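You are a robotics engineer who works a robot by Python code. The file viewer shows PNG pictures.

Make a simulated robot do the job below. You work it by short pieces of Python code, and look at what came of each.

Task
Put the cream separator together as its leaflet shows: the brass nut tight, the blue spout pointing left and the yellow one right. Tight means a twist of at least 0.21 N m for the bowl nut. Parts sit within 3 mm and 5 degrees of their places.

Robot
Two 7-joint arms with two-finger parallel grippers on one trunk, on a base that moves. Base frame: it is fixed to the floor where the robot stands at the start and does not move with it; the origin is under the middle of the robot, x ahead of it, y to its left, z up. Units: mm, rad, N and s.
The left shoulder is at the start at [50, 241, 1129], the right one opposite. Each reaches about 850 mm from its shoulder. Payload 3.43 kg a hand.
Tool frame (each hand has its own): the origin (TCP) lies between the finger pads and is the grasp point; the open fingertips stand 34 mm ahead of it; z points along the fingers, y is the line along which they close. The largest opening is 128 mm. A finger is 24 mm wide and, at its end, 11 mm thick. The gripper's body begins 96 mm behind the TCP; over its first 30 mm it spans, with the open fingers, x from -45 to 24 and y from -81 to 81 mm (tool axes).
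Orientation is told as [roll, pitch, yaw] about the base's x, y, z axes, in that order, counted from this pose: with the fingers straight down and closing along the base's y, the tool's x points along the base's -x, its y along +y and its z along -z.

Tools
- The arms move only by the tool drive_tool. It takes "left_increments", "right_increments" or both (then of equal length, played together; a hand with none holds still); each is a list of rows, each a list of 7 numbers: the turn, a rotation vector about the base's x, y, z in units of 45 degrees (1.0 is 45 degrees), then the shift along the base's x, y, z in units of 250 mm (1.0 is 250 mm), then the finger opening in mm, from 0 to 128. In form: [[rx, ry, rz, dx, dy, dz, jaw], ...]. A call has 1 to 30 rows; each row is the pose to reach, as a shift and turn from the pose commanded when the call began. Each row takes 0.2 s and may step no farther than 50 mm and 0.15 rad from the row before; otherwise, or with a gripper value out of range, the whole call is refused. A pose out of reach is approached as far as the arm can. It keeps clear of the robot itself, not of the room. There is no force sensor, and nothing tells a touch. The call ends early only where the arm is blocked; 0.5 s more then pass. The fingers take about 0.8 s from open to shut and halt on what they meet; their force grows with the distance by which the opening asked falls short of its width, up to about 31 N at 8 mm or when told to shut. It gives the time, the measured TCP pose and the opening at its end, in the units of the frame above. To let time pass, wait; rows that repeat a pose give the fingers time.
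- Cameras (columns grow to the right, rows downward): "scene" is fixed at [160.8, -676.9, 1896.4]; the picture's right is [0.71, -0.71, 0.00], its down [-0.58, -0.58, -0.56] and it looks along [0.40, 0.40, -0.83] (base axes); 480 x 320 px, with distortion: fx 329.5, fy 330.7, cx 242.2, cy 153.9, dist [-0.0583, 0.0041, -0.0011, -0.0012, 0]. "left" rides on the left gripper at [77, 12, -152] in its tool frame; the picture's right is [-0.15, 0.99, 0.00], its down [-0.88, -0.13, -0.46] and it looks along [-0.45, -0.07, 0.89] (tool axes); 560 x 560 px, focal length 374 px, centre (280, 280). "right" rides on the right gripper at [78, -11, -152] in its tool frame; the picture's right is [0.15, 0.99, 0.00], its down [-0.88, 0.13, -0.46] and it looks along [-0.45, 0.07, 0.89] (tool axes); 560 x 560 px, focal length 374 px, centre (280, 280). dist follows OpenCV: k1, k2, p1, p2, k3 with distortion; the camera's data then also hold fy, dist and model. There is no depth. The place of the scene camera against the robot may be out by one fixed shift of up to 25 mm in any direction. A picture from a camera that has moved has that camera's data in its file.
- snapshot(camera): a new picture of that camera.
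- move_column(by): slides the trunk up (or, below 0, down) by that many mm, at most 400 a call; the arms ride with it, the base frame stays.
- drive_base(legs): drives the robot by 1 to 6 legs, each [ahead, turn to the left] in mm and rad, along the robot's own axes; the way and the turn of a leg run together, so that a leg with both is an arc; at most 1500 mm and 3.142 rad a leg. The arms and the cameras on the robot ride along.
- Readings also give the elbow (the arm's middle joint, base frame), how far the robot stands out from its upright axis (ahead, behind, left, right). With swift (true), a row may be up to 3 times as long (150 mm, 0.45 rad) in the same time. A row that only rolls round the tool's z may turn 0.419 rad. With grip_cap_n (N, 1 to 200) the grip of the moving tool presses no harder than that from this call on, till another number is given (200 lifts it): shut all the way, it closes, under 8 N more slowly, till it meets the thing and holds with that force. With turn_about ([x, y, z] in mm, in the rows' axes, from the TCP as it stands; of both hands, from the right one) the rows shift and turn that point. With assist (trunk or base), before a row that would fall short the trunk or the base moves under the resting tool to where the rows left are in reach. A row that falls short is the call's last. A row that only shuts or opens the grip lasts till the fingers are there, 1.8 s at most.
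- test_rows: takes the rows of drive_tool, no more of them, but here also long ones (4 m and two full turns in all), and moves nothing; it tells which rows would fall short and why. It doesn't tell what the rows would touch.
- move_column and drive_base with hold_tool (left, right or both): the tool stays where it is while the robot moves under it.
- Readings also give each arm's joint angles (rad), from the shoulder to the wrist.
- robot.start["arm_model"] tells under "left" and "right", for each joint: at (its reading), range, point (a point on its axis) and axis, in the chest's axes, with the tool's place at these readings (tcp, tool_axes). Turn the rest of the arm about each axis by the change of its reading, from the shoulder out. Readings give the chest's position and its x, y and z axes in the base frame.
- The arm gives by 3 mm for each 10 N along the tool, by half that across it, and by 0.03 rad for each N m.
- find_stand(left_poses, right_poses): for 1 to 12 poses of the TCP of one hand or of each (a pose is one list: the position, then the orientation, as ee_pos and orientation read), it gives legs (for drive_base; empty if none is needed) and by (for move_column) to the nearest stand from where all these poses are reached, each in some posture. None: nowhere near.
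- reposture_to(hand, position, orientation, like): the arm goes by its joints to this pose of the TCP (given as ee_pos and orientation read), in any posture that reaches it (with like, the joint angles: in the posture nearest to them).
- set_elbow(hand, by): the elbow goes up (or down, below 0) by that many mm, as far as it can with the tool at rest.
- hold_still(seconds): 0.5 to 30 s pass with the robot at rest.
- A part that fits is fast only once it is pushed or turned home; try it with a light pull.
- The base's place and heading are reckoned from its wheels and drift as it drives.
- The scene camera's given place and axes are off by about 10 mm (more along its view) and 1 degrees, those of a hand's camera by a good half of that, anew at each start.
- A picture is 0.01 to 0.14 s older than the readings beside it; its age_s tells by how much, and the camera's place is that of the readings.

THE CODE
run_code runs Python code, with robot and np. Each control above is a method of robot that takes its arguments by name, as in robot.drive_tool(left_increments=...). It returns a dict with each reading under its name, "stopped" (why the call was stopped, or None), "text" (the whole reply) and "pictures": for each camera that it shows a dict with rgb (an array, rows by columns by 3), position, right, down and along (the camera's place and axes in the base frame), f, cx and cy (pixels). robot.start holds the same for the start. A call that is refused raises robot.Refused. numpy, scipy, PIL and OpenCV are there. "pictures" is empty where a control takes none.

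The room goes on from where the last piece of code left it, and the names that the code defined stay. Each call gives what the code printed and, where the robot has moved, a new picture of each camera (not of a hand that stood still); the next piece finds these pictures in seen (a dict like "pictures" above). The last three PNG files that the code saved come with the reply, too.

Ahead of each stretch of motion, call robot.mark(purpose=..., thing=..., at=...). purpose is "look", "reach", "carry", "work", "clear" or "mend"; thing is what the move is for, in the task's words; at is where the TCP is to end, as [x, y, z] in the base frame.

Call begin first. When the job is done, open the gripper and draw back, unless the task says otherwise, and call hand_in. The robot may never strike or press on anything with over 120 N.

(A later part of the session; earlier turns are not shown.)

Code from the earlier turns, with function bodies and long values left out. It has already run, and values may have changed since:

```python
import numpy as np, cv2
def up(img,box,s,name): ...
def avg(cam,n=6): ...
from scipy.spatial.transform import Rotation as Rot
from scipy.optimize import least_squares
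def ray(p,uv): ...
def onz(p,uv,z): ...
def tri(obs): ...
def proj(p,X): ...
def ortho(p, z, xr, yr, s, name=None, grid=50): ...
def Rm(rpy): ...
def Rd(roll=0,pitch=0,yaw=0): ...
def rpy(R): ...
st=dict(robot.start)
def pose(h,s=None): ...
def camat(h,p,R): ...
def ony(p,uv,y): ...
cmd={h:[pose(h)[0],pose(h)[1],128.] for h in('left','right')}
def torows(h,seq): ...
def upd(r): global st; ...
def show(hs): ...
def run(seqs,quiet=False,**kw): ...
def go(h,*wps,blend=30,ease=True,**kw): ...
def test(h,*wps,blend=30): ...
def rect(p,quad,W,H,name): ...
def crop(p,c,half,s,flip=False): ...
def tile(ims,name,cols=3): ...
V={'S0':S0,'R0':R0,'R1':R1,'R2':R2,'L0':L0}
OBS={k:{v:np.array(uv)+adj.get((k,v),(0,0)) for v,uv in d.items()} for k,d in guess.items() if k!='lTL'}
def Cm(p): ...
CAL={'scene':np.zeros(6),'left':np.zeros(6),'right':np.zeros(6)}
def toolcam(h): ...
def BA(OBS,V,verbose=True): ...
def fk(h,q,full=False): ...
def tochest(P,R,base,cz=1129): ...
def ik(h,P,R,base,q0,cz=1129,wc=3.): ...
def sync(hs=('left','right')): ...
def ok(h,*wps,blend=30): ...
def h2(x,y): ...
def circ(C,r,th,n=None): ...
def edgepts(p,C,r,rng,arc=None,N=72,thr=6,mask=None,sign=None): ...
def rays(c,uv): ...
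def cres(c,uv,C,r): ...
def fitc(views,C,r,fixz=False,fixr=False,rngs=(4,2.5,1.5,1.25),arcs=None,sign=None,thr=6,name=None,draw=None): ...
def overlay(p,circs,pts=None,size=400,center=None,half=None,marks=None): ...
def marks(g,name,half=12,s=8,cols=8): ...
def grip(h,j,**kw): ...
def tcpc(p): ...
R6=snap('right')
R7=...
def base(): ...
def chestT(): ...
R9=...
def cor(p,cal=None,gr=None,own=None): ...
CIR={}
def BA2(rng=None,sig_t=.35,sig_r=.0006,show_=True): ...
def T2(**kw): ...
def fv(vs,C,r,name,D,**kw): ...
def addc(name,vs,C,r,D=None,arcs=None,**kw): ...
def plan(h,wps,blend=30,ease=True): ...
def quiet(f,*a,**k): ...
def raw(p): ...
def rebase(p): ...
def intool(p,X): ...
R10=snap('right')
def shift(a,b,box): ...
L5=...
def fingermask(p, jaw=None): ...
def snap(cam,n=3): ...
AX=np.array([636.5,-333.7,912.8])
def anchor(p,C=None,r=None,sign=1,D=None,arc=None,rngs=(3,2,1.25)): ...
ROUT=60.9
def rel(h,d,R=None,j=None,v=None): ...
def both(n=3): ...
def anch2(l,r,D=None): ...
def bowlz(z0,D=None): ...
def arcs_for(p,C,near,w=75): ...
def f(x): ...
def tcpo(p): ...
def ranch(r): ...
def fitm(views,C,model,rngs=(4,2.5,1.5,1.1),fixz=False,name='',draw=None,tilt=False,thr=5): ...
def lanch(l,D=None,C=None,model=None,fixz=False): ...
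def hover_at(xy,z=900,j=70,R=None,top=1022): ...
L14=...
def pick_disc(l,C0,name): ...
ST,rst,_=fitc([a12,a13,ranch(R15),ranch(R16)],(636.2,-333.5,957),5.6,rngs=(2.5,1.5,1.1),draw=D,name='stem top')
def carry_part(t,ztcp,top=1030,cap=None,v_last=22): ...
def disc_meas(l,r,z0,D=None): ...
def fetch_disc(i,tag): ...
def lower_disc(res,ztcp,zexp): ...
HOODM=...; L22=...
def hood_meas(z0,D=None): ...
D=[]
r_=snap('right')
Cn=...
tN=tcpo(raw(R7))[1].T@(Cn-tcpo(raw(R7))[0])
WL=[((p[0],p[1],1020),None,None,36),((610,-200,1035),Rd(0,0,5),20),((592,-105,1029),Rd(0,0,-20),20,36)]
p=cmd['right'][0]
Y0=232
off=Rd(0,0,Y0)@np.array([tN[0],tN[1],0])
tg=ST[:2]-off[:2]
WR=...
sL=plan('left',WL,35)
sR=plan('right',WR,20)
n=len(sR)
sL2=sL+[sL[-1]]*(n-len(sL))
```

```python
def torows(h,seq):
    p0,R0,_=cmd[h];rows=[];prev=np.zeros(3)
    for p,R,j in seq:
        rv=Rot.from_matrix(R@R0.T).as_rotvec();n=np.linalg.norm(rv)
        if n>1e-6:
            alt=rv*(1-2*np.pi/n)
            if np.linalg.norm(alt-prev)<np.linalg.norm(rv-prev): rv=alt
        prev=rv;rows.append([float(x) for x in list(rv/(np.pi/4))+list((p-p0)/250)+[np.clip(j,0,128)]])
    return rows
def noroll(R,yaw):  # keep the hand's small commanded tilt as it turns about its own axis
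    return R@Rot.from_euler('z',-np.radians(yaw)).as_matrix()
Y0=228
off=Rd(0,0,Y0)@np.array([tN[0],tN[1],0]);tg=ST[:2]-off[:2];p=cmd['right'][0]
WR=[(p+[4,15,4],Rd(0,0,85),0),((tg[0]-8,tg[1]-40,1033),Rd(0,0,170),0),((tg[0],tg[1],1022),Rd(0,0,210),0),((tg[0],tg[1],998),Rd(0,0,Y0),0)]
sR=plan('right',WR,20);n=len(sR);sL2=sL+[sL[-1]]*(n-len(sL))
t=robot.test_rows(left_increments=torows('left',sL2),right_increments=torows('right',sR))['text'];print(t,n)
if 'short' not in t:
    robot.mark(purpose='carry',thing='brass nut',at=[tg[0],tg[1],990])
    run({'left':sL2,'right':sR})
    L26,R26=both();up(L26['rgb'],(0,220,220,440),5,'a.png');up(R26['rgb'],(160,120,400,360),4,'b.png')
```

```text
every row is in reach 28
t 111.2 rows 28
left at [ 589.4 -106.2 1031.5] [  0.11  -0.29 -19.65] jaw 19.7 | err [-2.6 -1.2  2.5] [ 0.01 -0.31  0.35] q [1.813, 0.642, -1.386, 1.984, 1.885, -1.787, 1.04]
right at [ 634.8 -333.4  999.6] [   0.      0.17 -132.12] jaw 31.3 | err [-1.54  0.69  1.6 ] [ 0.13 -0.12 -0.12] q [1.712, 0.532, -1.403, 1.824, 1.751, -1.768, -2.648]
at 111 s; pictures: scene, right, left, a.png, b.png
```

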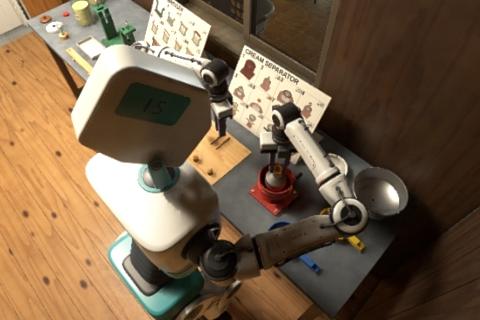

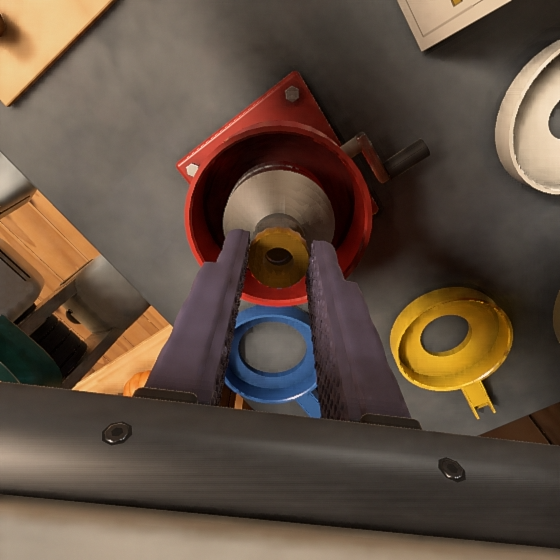

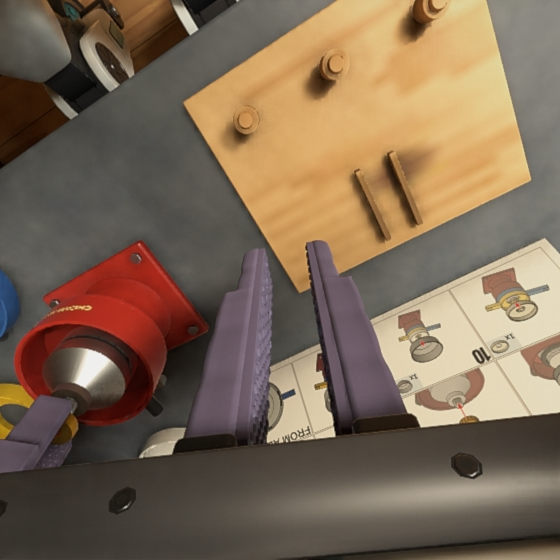

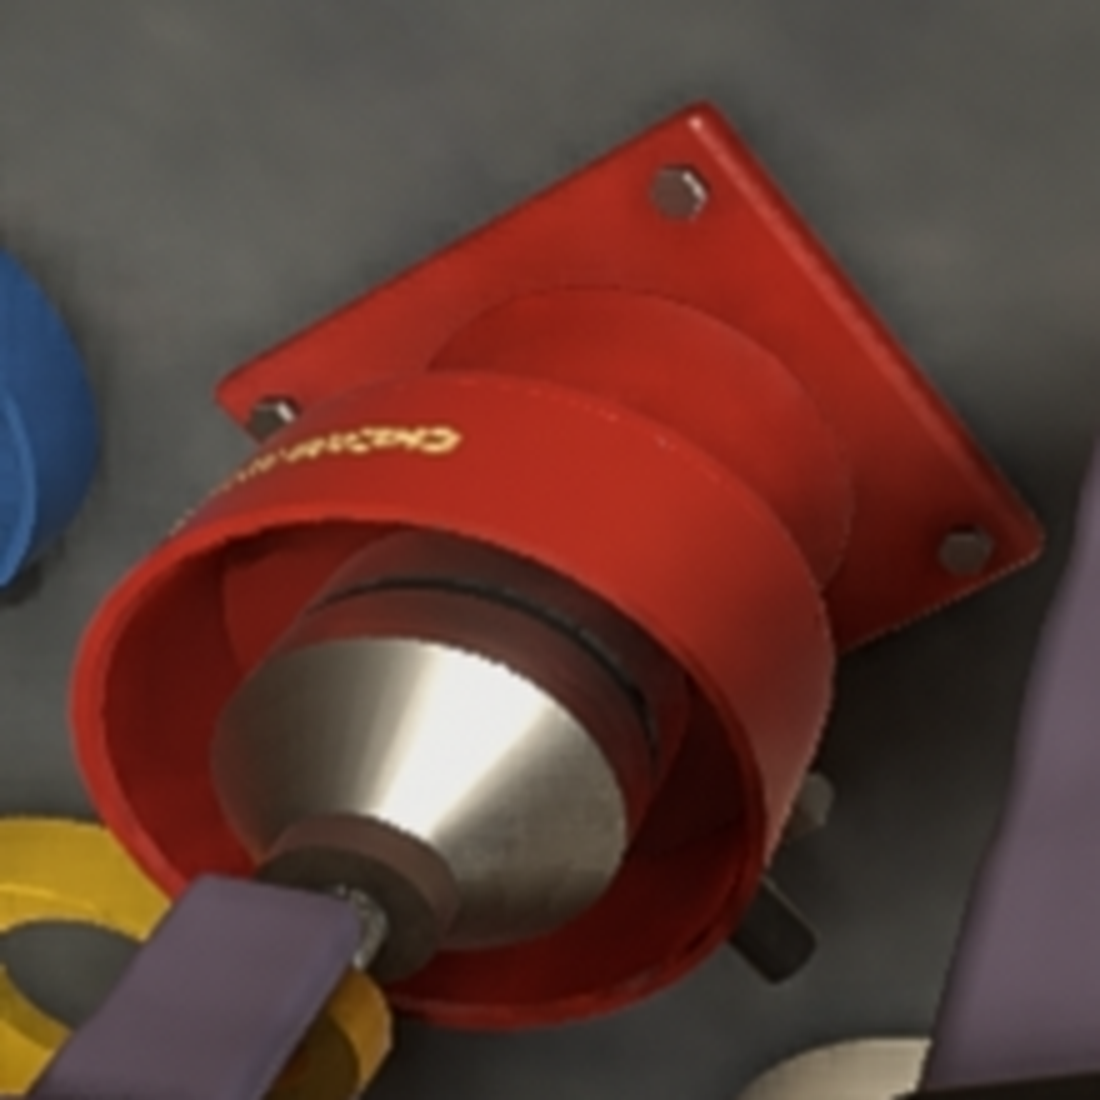

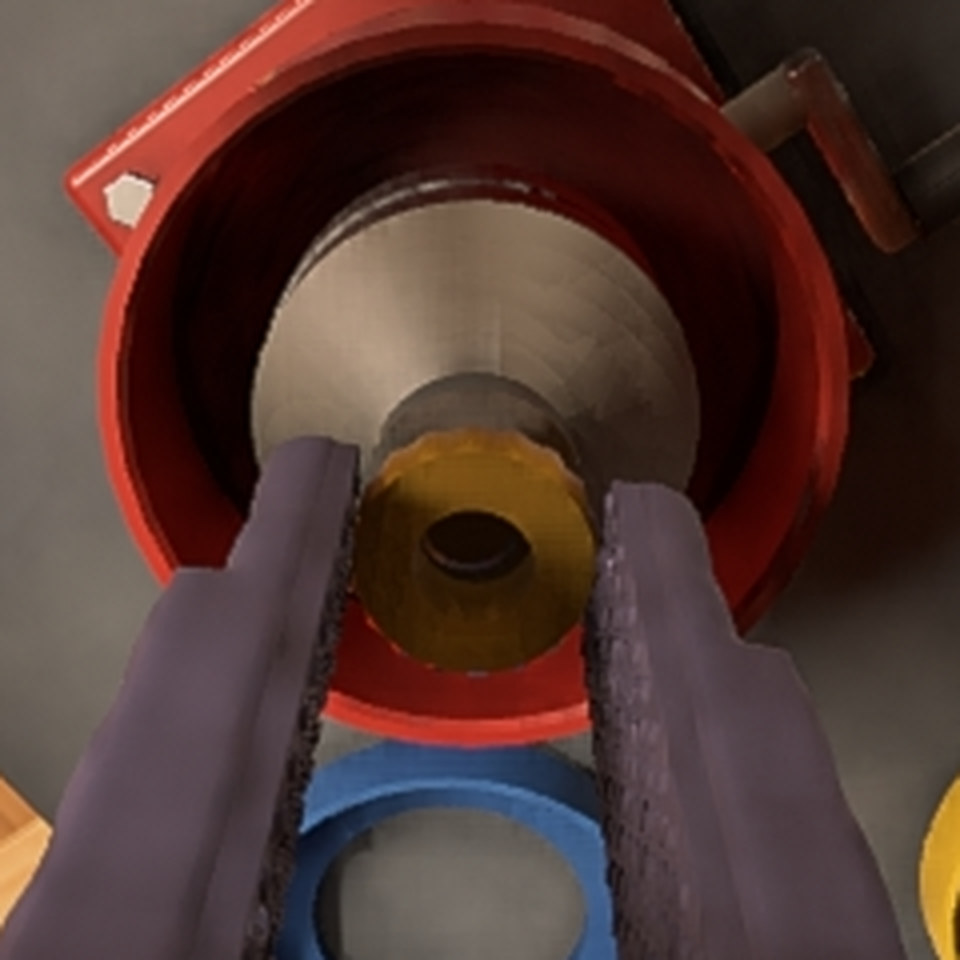

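```python
V['R26']=R26;V['L26']=L26;V['L5']=L5;V['L22']=L22;V['L14']=L14
CIR.pop('red in',None)
CIR['red out']=dict(C=AX.copy(),r=ROUT,views={'R26':None,'L5':None,'R9':None,'L26':None},sign=None)
CIR['hood2']=dict(C=np.array([636.8,-333.5,915.8]),r=35.95,views={'R26':None,'L26':None},sign=None)
CIR['yel hole']['views'].update(R26=None,L5=None);CIR['blue hole']['views'].update(R26=None,L5=None)
g4={'sNL':{'R26':(192.0,169.7),'L26':(135.2,257.9),'L5':(348.8,122.3)},'sFL':{'R26':(292.3,93.5),'L26':(192.6,329.5)},'sNR':{'L5':(203.7,148.2)},'bNR':{'L26':(183.5,102.5),'L14':(243.5,146)},'bFR':{'L26':(299.5,292),'R26':(7.5,106),'L5':(497.5,243.5)},'lBR':{'R26':(421.5,51)},'bFL':{'L26':(530.5,180)}}
marks(g4,'a.png',10,10,7)
D=[]
for nm,p in(('R7',R7),('R6',R6)):
    q=raw(p);P,R=tcpo(q)
    for z in(23,25):
        C1,r1,_=quiet(fitc,[q],P+R@np.array([1.2,-.4,z]),15.6,fixz=True,rngs=(3,2,1.25));C2,r2,_=quiet(fitc,[q],C1,7.4,fixz=True,rngs=(2,1.25),draw=D)
        print(nm,z,R.T@(C1-P),r1,R.T@(C2-P),r2)
        C3,r3,_=quiet(fitc,[q],C2-[0,0,11],r2,fixr=True,rngs=(2,1.25),arcs=[arcs_for(q,C2,False,55)],draw=D);
        e=edgepts(q,C2-[0,0,11],r2,2.5,arcs_for(q,C2,False,50))
        s=least_squares(lambda x:cres(cor(q),e,C2-[0,0,x[0]],r2),[11.],loss='cauchy',f_scale=.3);print('  thick',s.x)
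tile(D,'b.png',4)
```

```text
R7 23 [ 1.74 -0.5  23.  ] 15.337406317623007 [ 1.71 -0.51 23.  ] 7.711952148174322
  thick [11.92]
R7 25 [ 0.86 -0.4  25.  ] 15.515098648585933 [ 0.82 -0.4  25.  ] 7.801301564803205
  thick [12.06]
R6 23 [ 1.76 -0.5  23.01] 15.352513031890394 [ 1.73 -0.47 23.01] 7.643513872164388
  thick [11.96]
R6 25 [ 0.88 -0.4  25.  ] 15.53043695174368 [ 0.84 -0.37 25.  ] 7.732086888575398
  thick [12.1]
at 111 s; pictures: a.png, b.png
```

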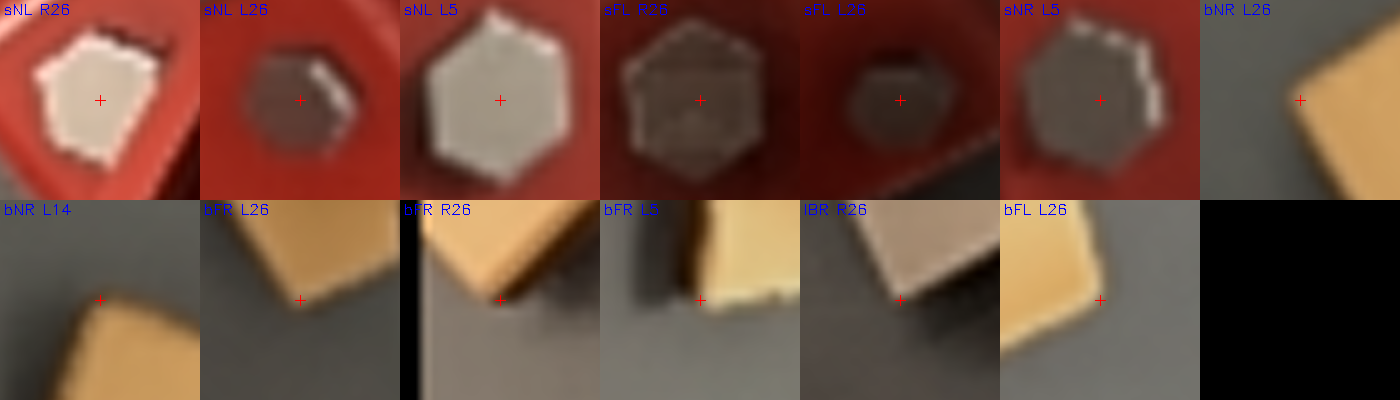

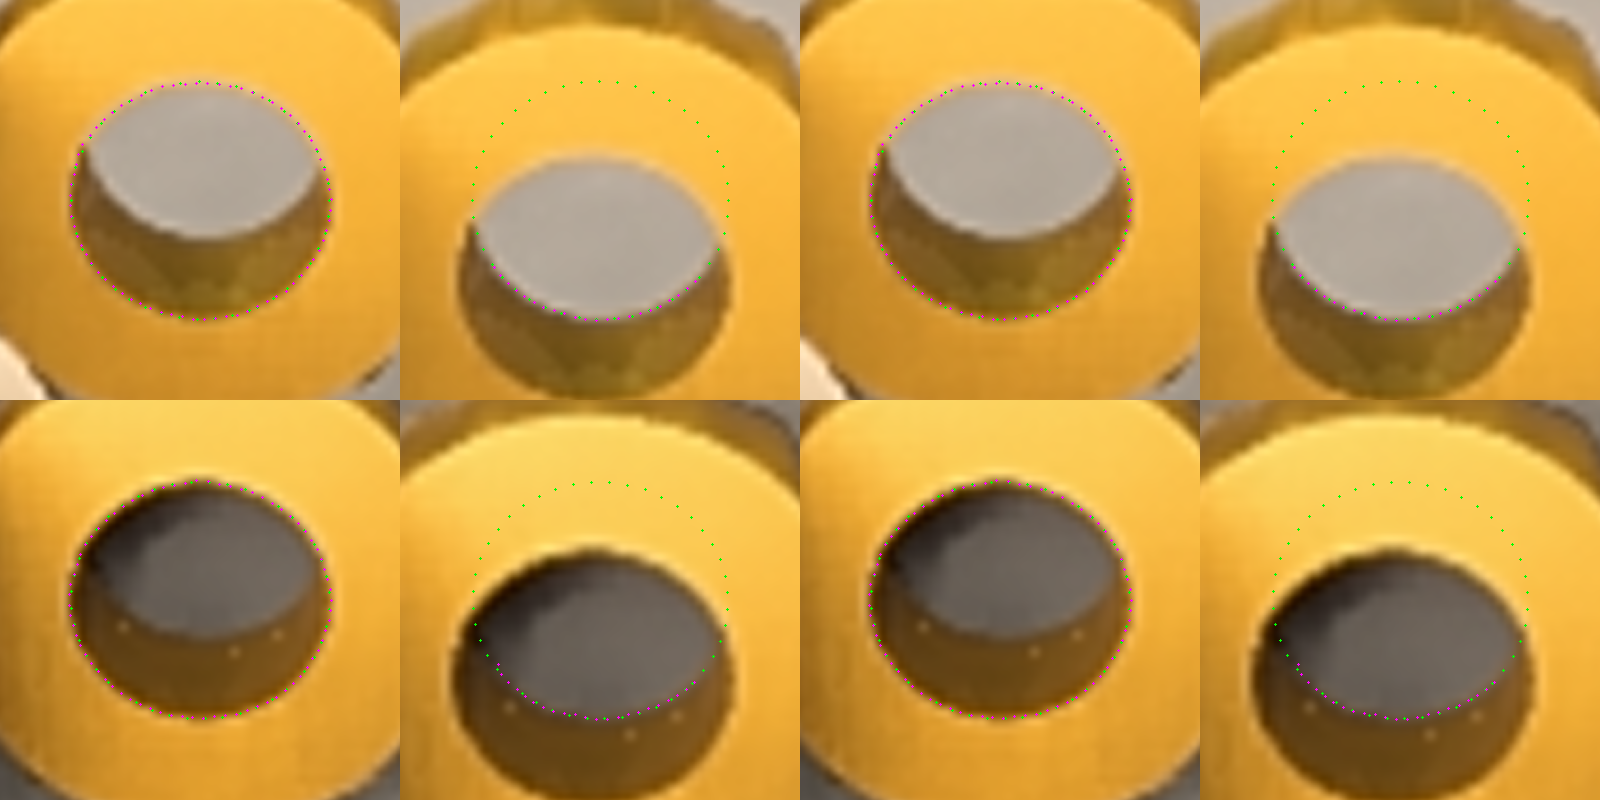

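```python
adj4={('sNL','R26'):(-.3,0),('sNL','L26'):(-.2,.3),('sNL','L5'):(0,0),('sFL','R26'):(-.7,0),('sFL','L26'):(-.2,.8),('sNR','L5'):(-.8,-.2),('bNR','L26'):(-1,-1),('bNR','L14'):(-.4,-.8),('bFR','L26'):(0,.9),('bFR','R26'):(-1.4,.2),('bFR','L5'):(0,1.2),('lBR','R26'):(0,.2),('bFL','L26'):(.8,-.3)}
for k,d in g4.items():
    for v,uv in d.items(): OBS[k][v]=np.array(uv)+adj4[(k,v)]
V.pop('L22');OBS['bNR'].pop('L14');V.pop('L14')
CALold={k:v.copy() for k,v in CAL.items()}
quiet(BA2,sig_t=1.0,sig_r=.002) if all('E' in c for c in CIR.values()) else None
for rg in(3,2,1.5): quiet(BA2,rng=rg,sig_t=1.0,sig_r=.002)
BA2(rng=1.25,sig_t=1.0,sig_r=.002,show_=2)
```

```text
scene [-4.01  2.35 -0.12] [ 0.18 -0.86 -0.94] sd [7.98 8.53 5.07] [0.39 0.36 0.24]
left [-5.99 -6.33  4.06] [0.38 0.21 0.18] sd [0.37 0.44 1.17] [0.09 0.08 0.09]
right [ 1.39 -1.26  2.62] [ 0.22 -0.35 -0.2 ] sd [0.35 0.41 1.17] [0.08 0.08 0.08]
A [0.   2.89] -0.15
B [-0.44  8.42] 0.76
fw [-0.25  0.81 -0.16] ['right:0.2', 'left:0.3'] own {'L0': [-0.0, -0.5, -0.3], 'L1': [-1.0, -0.9, -0.9], 'L2': [-0.2, 1.1, 0.4], 'L26': [0.7, -0.2, -0.0], 'L5': [-0.3, -0.1, 0.9], 'L9': [0.5, 0.7, -0.3], 'R0': [0.1, 0.3, -0.0], 'R1': [0.4, 0.3, -0.5], 'R2': [-0.5, -0.1, -0.7], 'R26': [0.5, -0.9, 0.4], 'R3': [-0.0, -0.0, 0.0], 'R4': [0.0, 0.0, -0.0], 'R8': [-0.0, 0.0, 0.9], 'R9': [-0.2, 0.3, 0.1], 'S0': [-0.0, 0.0, -0.0]}
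bNR [ 482.7  -150.89  804.19] ['S0:0.3', 'R0:0.1', 'R1:0.7', 'L0:0.3', 'R8:0.2', 'L26:0.4']
bFR [ 706.92 -146.57  805.05] ['S0:0.8', 'R1:0.4', 'R2:0.1', 'L0:0.1', 'R8:0.3', 'L1:0.1', 'L2:0.2', 'L9:1.1', 'L26:0.2', 'R26:462.6', 'L5:0.1']
bFL [701.77 112.46 804.42] ['S0:0.4', 'R1:0.8', 'L0:0.6', 'R8:0.4', 'L26:0.4']
bNL [477.56 108.48 802.63] ['S0:0.3', 'L0:0.4', 'R8:0.2']
lBR [ 787.12 -307.27  805.06] ['S0:0.6', 'R1:0.1', 'R2:0.4', 'L0:0.1', 'L1:0.5', 'R26:0.0']
lBL [770.12 113.   804.45] ['S0:0.2', 'R1:0.4', 'R2:0.1', 'L0:0.5', 'R8:0.3']
lTR [ 938.67 -301.55 1064.7 ] ['S0:0.1', 'R2:0.0']
sNR [ 585.06 -391.25  815.43] ['S0:0.3', 'R0:0.2', 'R1:0.1', 'R9:0.1', 'L5:0.2']
sNL [ 582.59 -277.37  816.28] ['S0:0.4', 'R0:0.6', 'R1:0.2', 'R8:0.4', 'R9:0.3', 'L1:0.6', 'R26:0.2', 'L26:0.5', 'L5:0.2']
sFL [ 686.47 -275.45  816.4 ] ['R1:0.5', 'R2:0.1', 'R8:0.2', 'L1:0.7', 'R26:0.3', 'L26:0.1']
d1 [ 521.43 -105.96  834.13] ['S0:0.1', 'R0:0.5', 'R1:0.2', 'L0:0.2', 'R8:0.1']
d2 [519.69 -20.91 833.83] ['R1:0.4', 'L0:0.9', 'R8:0.2', 'L2:0.2']
d3 [518.13  64.08 834.5 ] ['R0:0.5', 'L0:0.4', 'R8:0.4']
hood [ 637.31 -104.14  846.53] ['S0:0.1', 'R1:0.1', 'R2:0.2', 'L0:0.4']
peg [ 635.95 -333.75  892.57] ['R1:0.3', 'R2:0.6', 'L1:0.6', 'R9:2.2', 'R8:0.3']
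tankhole [ 877.81 -612.05  807.31] ['R9:0.1', 'L1:0.1']
wlBL [774.75 715.59 806.93] ['R3:0.1', 'R4:0.0']
wscrew [744.02 675.7  819.76] ['R3:0.3', 'R4:0.1']
rail1 [749.15 719.72 817.69] ['R3:0.1', 'R4:0.0']
rail2 [747.87 857.69 818.1 ] ['R3:0.2', 'R4:0.1']
rail3 [652.16 719.86 819.56] ['R3:0.9', 'R4:0.2']
up1 [669.06 699.81 813.95] ['R3:0.1', 'R4:0.1']
collar [ 635.53 -333.31  881.47] r 10.78 sdz 1.2 R1:0.4 R2:0.5 L1:0.7 R9:0.3
bowl sh [647.89  66.2  822.43] r 35.99 sdz 1.3 R1:0.1 R8:0.1 L0:0.2 L1:0.1 L2:0.1
bowl cone [648.03  66.4  822.7 ] r 28.19 sdz 1.3 R1:0.2 R8:0.2 L0:0.2 L1:0.1 L2:0.1
hood neck [ 637.01 -104.52  847.34] r 15.47 sdz 1.3 R1:0.2 R2:0.1 L1:0.2 L0:0.2 L2:0.3 L9:0.1
d1 hub [ 521.42 -105.99  834.12] r 13.11 sdz 1.3 R1:0.1 R8:0.3 L0:0.3
d2 hub [519.79 -21.08 834.48] r 13.02 sdz 1.3 R1:0.1 R8:0.2 L0:0.5 L2:0.2
d3 hub [518.17  63.9  834.62] r 13.14 sdz 1.4 R8:0.1 L0:0.2 L2:0.1 L9:0.2
d1 rim [ 521.57 -106.18  819.04] r 27.49 sdz 1.3 R1:0.3 R8:0.2 L0:0.2 L1:0.2
hood sk [ 637.12 -104.55  819.09] r 35.91 sdz 1.3 R1:0.2 R2:0.2 L0:0.2 L1:0.2 L2:0.2 L9:0.1
hood hole [ 637.06 -104.53  847.64] r 7.77 sdz 1.3 R1:0.2 R2:0.2 L1:0.5 L2:0.4 L9:0.3
blue hole [ 527.84 -481.04  807.01] r 38.74 sdz 1.3 R9:0.1 R1:0.1 L1:0.2 R26:0.2 L5:0.1
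yel hole [ 697.92 -569.97  807.19] r 27.68 sdz 1.5 R1:0.1 R2:0.1 L1:0.1 R26:0.1 L5:0.1
white hole [ 869.8  -418.13  808.53] r 17.91 sdz 1.9 R1:0.2 R2:0.1 L1:0.1
red out [ 635.53 -333.77  914.12] r 60.79 sdz 1.2 R26:0.1 L5:0.2 R9:0.1 L26:0.2
hood2 [ 636.07 -333.73  917.31] r 36.04 sdz 1.2 R26:0.1 L26:0.2
at 111 s; pictures: none, as the robot has not moved
```

```python
OBS['bFR'].pop('R26')
ROUT=60.85
D=[]
b=lanch(R26,D);a=lanch(L26,D)
fitm([a,b],(636.8,-333.5,944),HOODM[2:],name='hood');fitm([b],(636.8,-333.5,944),HOODM[2:],name='hood R')
P,R=tcpo(b);print('tcp',P,'cmd',cmd['right'][0],np.degrees(rpy(R)))
NUTM=[(0,15.4,None,None),(0,7.7,None,None)]
for z in(23,24,25):
    Cn=fitm([b],P+R@np.array([1.3,-.4,z]),NUTM,fixz=True,name='nut',rngs=(2,1.25));print(R.T@(Cn-P),Cn[:2]-ST[:2])
    D.append(overlay(a,[(Cn,15.4),(Cn,7.7),(Cn-[0,0,12],16.2),(ST,5.9)],size=500))
D.append(overlay(b,[(ST,5.9),(Cn-[0,0,12],7.7)],size=500))
tile(D,'a.png',3)
```

```text
anchor C [ 634.39 -335.91  908.16]  n [[40]] inl 28 mad 0.28
 anchor C [ 634.39 -334.36  913.49]  n [[55]] inl 50 mad 0.10
hood C [ 636.64 -332.41  945.47]  n [[64], [17]] inl 65 mad 0.17
hood R C [ 637.78 -330.31  950.13]  n [[38]] inl 35 mad 0.11
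tcp [ 637.87 -331.   1001.91] cmd [ 636.34 -334.09  998.  ] [   0.02    0.16 -132.05]
nut C [ 638.6  -329.37  978.91]  n [[43, 46]] inl 67 mad 0.29
[ 1.64 -0.55 23.01] [2.03 3.86]
nut C [ 638.41 -329.72  977.91]  n [[43, 46]] inl 72 mad 0.20
[ 1.25 -0.46 24.01] [1.84 3.51]
nut C [ 638.21 -330.08  976.91]  n [[46, 46]] inl 72 mad 0.13
[ 0.84 -0.37 25.01] [1.64 3.15]
at 111 s; pictures: a.png
```

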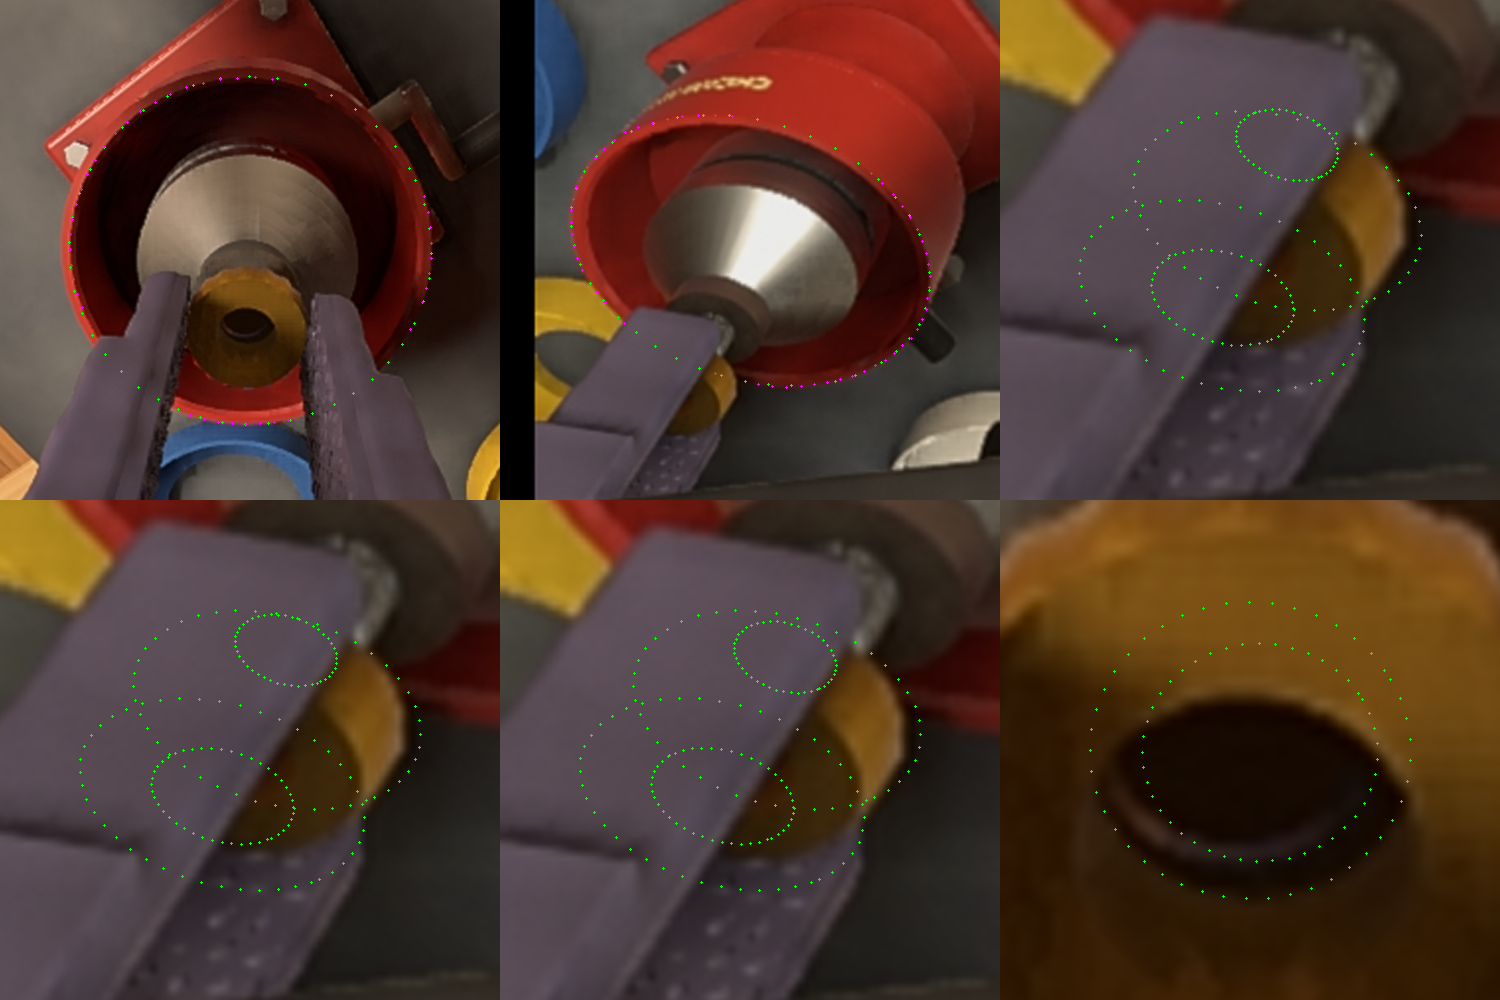

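```python
def anchm(p,C,model,init=None,D=None,rngs=(3,2,1.25,1.),fixz=False):
    C=np.array(C,float);q=raw(p);Cf=fitm([q],C-(np.zeros(3) if init is None else init),model,rngs=rngs,name=' anchor',draw=D,fixz=fixz);q['own']=np.r_[C-Cf,0,0,0];return q
D=[]
SEPM=[(0,60.8,'far',None),(3.1,36.0,None,None)]
b=anchm(R26,AX+[.25,.05,0],SEPM,init=np.array([1.5,-.9,-.9]),D=D)
P,R=tcpo(b);print('tcp',P,'cmd',cmd['right'][0],b['own'])
fitm([a,b],(636.8,-333.5,944),HOODM[2:],name='hood');fitm([b],AX,[(0,ROUT,None,None)],name='rim',rngs=(1.25,1))
for z in(23,25):
    Cn=fitm([b],P+R@np.array([1.3,-.4,z]),NUTM,fixz=True,name='nut',rngs=(2,1.25));print(R.T@(Cn-P),Cn[:2]-ST[:2])
    D.append(overlay(a,[(Cn,15.4),(Cn,7.7),(Cn-[0,0,12],16.2),(ST,5.9)],size=500))
D.append(overlay(b,[(ST,5.9),(Cn-[0,0,12],7.7)],size=500))
tile(D,'a.png',2)
```

```text
anchor C [ 635.61 -332.52  914.28]  n [[14, 38]] inl 47 mad 0.15
tcp [ 636.9  -334.33  995.79] cmd [ 636.34 -334.09  998.  ] [ 1.14 -1.13 -1.48  0.    0.    0.  ]
hood C [ 636.9  -333.53  944.41]  n [[64], [38]] inl 88 mad 0.22
rim C [ 636.14 -333.85  911.89]  n [[52]] inl 51 mad 0.11
nut C [ 637.63 -332.71  972.79]  n [[43, 46]] inl 67 mad 0.29
[ 1.64 -0.55 23.01] [1.06 0.52]
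nut C [ 637.24 -333.41  970.79]  n [[46, 46]] inl 72 mad 0.13
[ 0.84 -0.37 25.01] [ 0.67 -0.18]
at 111 s; pictures: a.png
```

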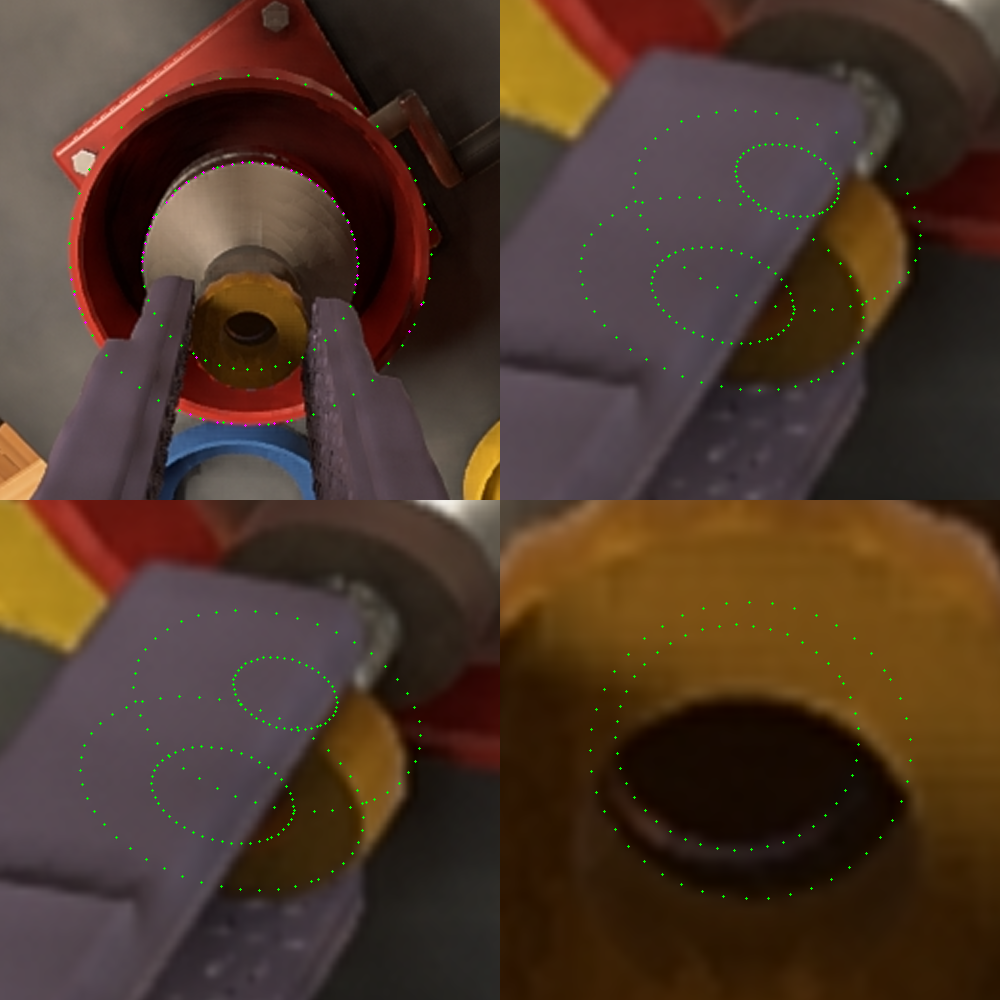

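```python
Lref=a
def lanch2(l):
    s=shift(Lref,l,(95,232,215,335));q=dict(Lref);q['rgb']=l['rgb'];q['cx']=280+float(s[0]);q['cy']=280+float(s[1]);return q
own_r=b['own'][:3].copy()
def nut_meas(D=None,ztool=23.5):
    l,r=both();q=raw(r)
    est=cmd['right'][0]+[.4,-.2,-2]-tcpo(q)[0];init=.5*est+.5*np.array([1.,0,-1.3])
    b=quiet(anchm,r,AX+[.25,.05,0],SEPM,init=init,rngs=(4,2.5,1.5,1.))
    P,R=tcpo(b);Cn=fitm([b],P+R@np.array([1.3,-.4,ztool]),[(0,15.4,None,None),(0,7.7,'near',None)],name=' nut',rngs=(4,2,1.25),draw=D)
    print(' tcp',P,'raw',tcpo(q)[0],'read',st['right_ee_pos'],'cmd',cmd['right'][0],'in tool',R.T@(Cn-P),'roterr',np.degrees(Rot.from_matrix(pose('right')[1]@cmd['right'][1].T).as_rotvec()),'j7',st['right_joint angles'][6],'jaw',st['right_gripper_width'])
    if D is not None: D.append(crop(l,(62,395),35,500/70))
    return l,r,b,Cn
robot.mark(purpose='work',thing='brass nut',at=[ST[0],ST[1],980])
go('right',rel('right',(-.7,0,-2.5),v=3),rel('right',(-.7,0,-9),v=3),blend=0,quiet=True)
D=[];L27,R27,b,Cn=nut_meas(D);D.append(crop(R27,(280,240),100,2.5));tile(D,'a.png',3)
```

```text
nut C [ 636.24 -333.45  962.18]  n [[49, 34]] inl 80 mad 0.11
 tcp [ 635.9  -334.29  987.98] raw [ 634.24 -334.58  989.42] read [635.7, -334.6, 990.5] cmd [ 635.64 -334.09  989.  ] in tool [ 0.8  -0.24 25.8 ] roterr [ 0.16  0.01 -0.18] j7 -2.646 jaw 31.3
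at 112 s; pictures: scene, right, a.png
```

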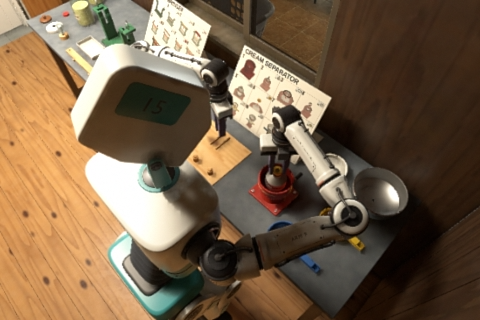

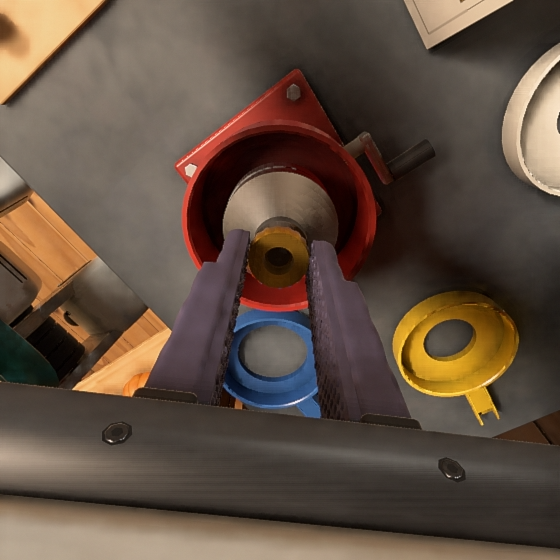

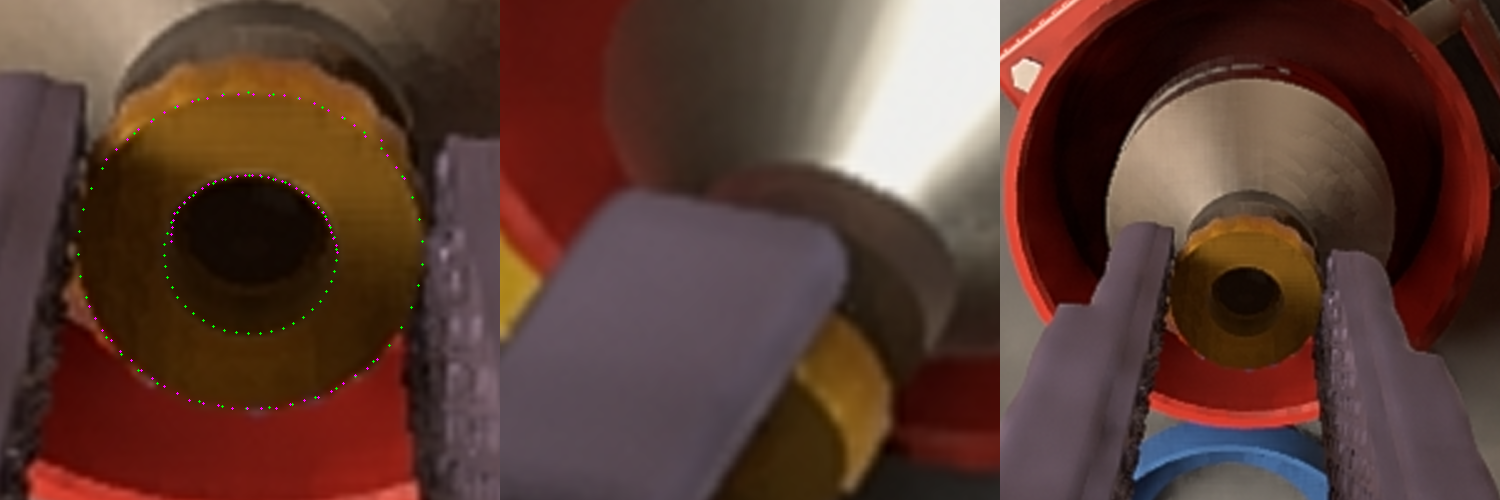

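```python
def stem_depth(r,b,Cn,d0):
    # depth of the stem's tip under the nut's top, from the tip's far edge seen in the bore
    best=None
    for dd in(d0-1.5,d0,d0+1.5):
        e=edgepts(b,Cn-[0,0,dd],5.9,1.5,arcs_for(b,Cn,False,60),thr=1.0,sign=None)
        if len(e)<8: continue
        s=least_squares(lambda x:cres(cor(b),e,Cn-[0,0,x[0]],5.9),[dd],loss='cauchy',f_scale=.3);print('  tip depth %.1f n %d mad %.2f'%(s.x[0],len(e),np.median(abs(s.fun))))
def fshift(l0,l1,box=(38,383,84,412)):
    s0=shift(l0,l1,(95,232,215,335));s=shift(l0,l1,box);return s-s0
c=cor(Lref);print('px per mm z',proj(c,[[636,-318,955]])-proj(c,[[636,-318,956]]))
go('right',rel('right',(0,0,-2.5),v=3),quiet=True)
D=[];L28,R28,b,Cn=nut_meas(D,24.5);print(fshift(L27,L28))
def br(im,g=2.2): return np.clip(255*(im/255.)**(1/g),0,255).astype(np.uint8)
tile([br(crop(R27,(279,258),35,7)),br(crop(R28,(279,258),35,7)),crop(L27,(62,395),35,7),crop(L28,(62,395),35,7)],'a.png',2)
```

```text
px per mm z [[ 0.61 -0.95]]
 nut C [ 636.17 -333.48  961.87]  n [[49, 34]] inl 80 mad 0.12
 tcp [ 635.83 -334.27  987.96] raw [ 634.26 -334.61  989.4 ] read [635.7, -334.6, 990.4] cmd [ 635.64 -334.09  986.5 ] in tool [ 0.72 -0.2  26.09] roterr [ 0.21 -0.11 -0.18] j7 -2.646 jaw 31.2
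[ 0.3  -0.21]
at 113 s; pictures: scene, a.png
```

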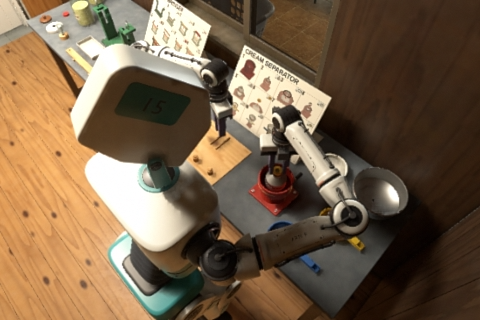

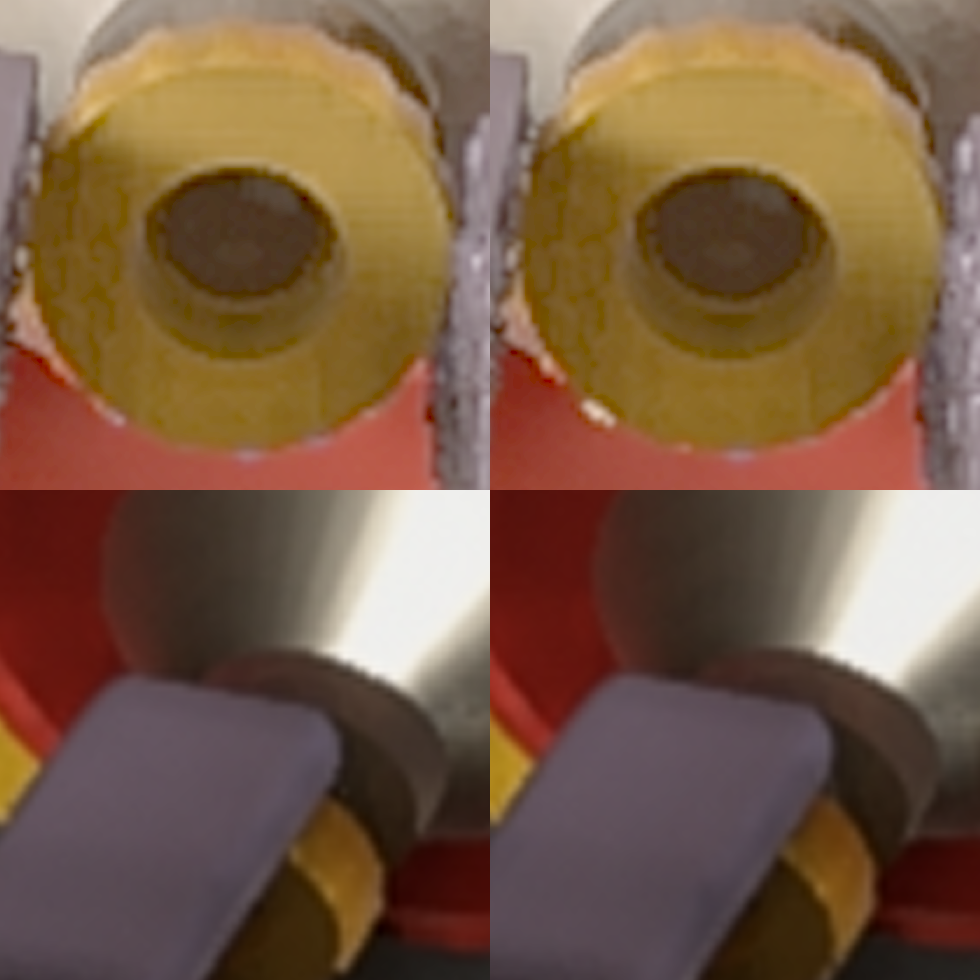

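```python
yawR=228.
def twist(dyaw,dz=0,e=(0,0),step=.14,j=None,**kw):
    """turn about the vertical through the tool point e; dyaw in degrees (negative = clockwise from above)"""
    global yawR
    p0,R0,j0=cmd['right'];j=j0 if j is None else j;ev=np.array([e[0],e[1],0.]);c0=p0+R0@ev
    a=np.radians(dyaw);n=int(np.ceil(abs(a)/step))+1
    w=np.ones(n);w[0]=w[-1]=.5
    if n<3: w[:]=1
    s=np.cumsum(w)/w.sum();seq=[]
    for u in s:
        R=Rot.from_euler('z',a*u).as_matrix()@R0;seq.append((c0-R@ev+[0,0,dz*u],R,j))
    r=run({'right':seq},quiet=True,**kw);yawR+=dyaw
    if 'short' in r['text'] or 'blocked' in r['text']: print(r['text'])
    return r
twist(-120,dz=-.3,e=(.9,-.15))
D=[];L29,R29,b,Cn=nut_meas(D,24.5);D.append(br(crop(R29,(279,258),35,500/70)));tile(D,'a.png',3)
```

```text
nut C [ 636.85 -334.8   966.09]  n [[48, 34]] inl 71 mad 0.12
 tcp [ 635.64 -332.8   988.25] raw [ 635.4  -332.24  989.41] read [634.2, -332.9, 988.8] cmd [ 635.71 -332.51  986.2 ] in tool [ 2.26 -0.45 22.16] roterr [-0.04 -0.25 -0.11] j7 -0.564 jaw 31.4
at 116 s; pictures: scene, right, a.png
```

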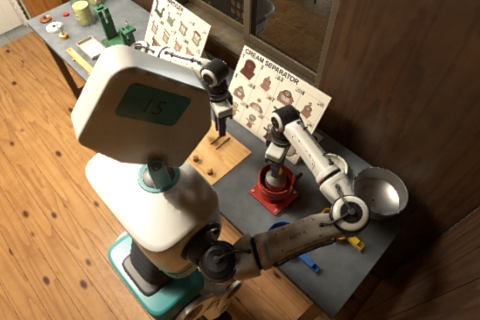

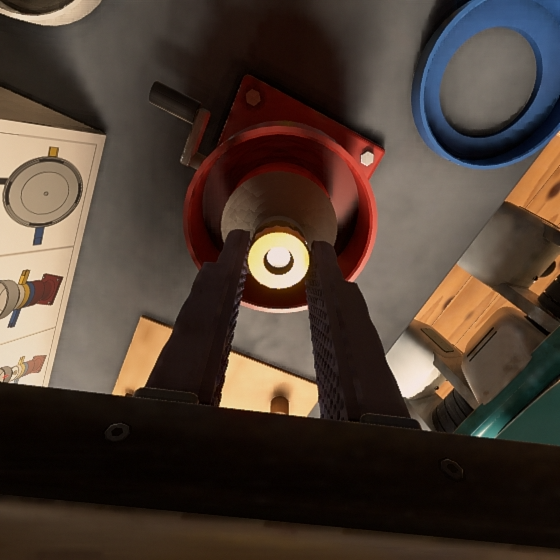

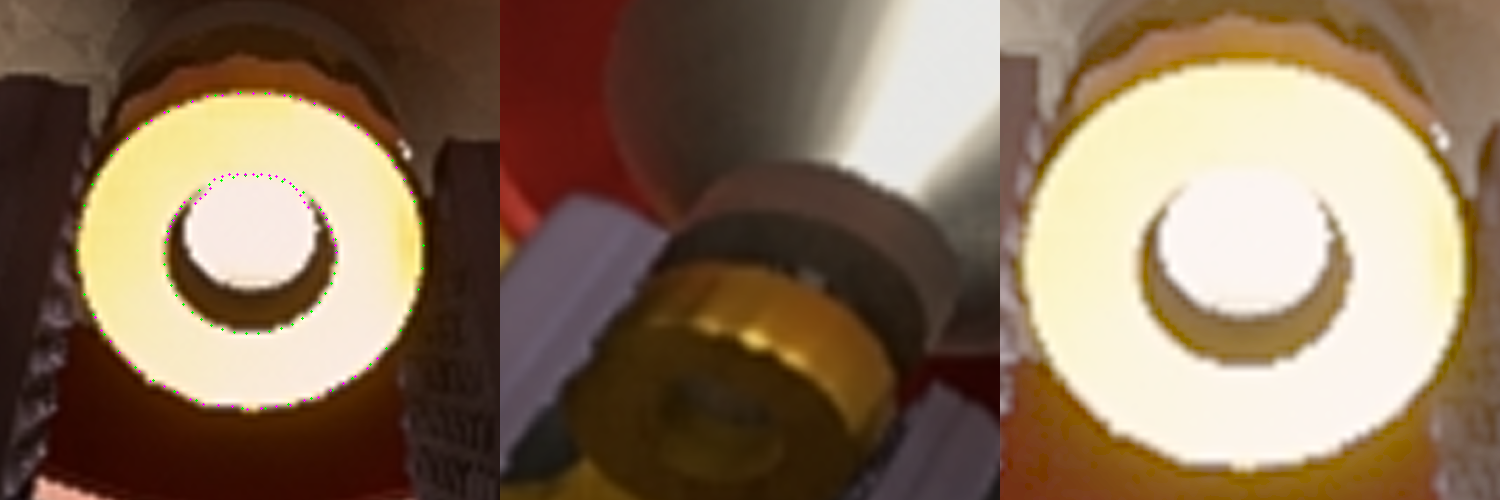

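```python
twist(-180,dz=-1.0,e=(1.0,-.15),step=.28,swift=True)
D=[];L30,R30,b,Cn=nut_meas(D,24.5);D.append(br(crop(R30,(279,258),35,500/70)))
def nutz(l,z0,D=None):
    q=lanch2(l);q['mask']=None
    e=edgepts(q,np.array([ST[0],ST[1],z0]),15.4,3,None,thr=2)
    s=least_squares(lambda x:cres(cor(q),e,np.array([ST[0],ST[1],x[0]]),15.4),[z0],loss='cauchy',f_scale=.3)
    print(' nut top by left cam %.2f'%s.x[0],len(e),np.median(abs(s.fun)).round(2))
    if D is not None:
        q['rgb']=br(q['rgb'],1.7);D.append(overlay(q,[((ST[0],ST[1],s.x[0]),15.4),((ST[0],ST[1],s.x[0]),7.7),((ST[0],ST[1],944),15.5)],pts=e,size=500))
    return s.x[0]
nutz(L29,962,D);nutz(L30,960.5,D);print(shift(L29,L30,(45,395,82,425))-shift(L29,L30,(95,232,215,335)))
tile(D,'a.png',3)
```

```text
nut C [ 635.94 -332.43  964.15]  n [[47, 34]] inl 74 mad 0.17
 tcp [ 636.81 -333.64  988.05] raw [ 634.91 -333.82  988.13] read [635.7, -335.1, 987.4] cmd [ 636.62 -334.32  985.2 ] in tool [ 1.47 -0.39 23.9 ] roterr [-0.09 -0.09 -0.19] j7 2.515 jaw 31.4
 nut top by left cam 962.73 69 0.36
 nut top by left cam 961.83 72 0.4
[ 0.71 -1.02]
at 119 s; pictures: scene, right, a.png
```

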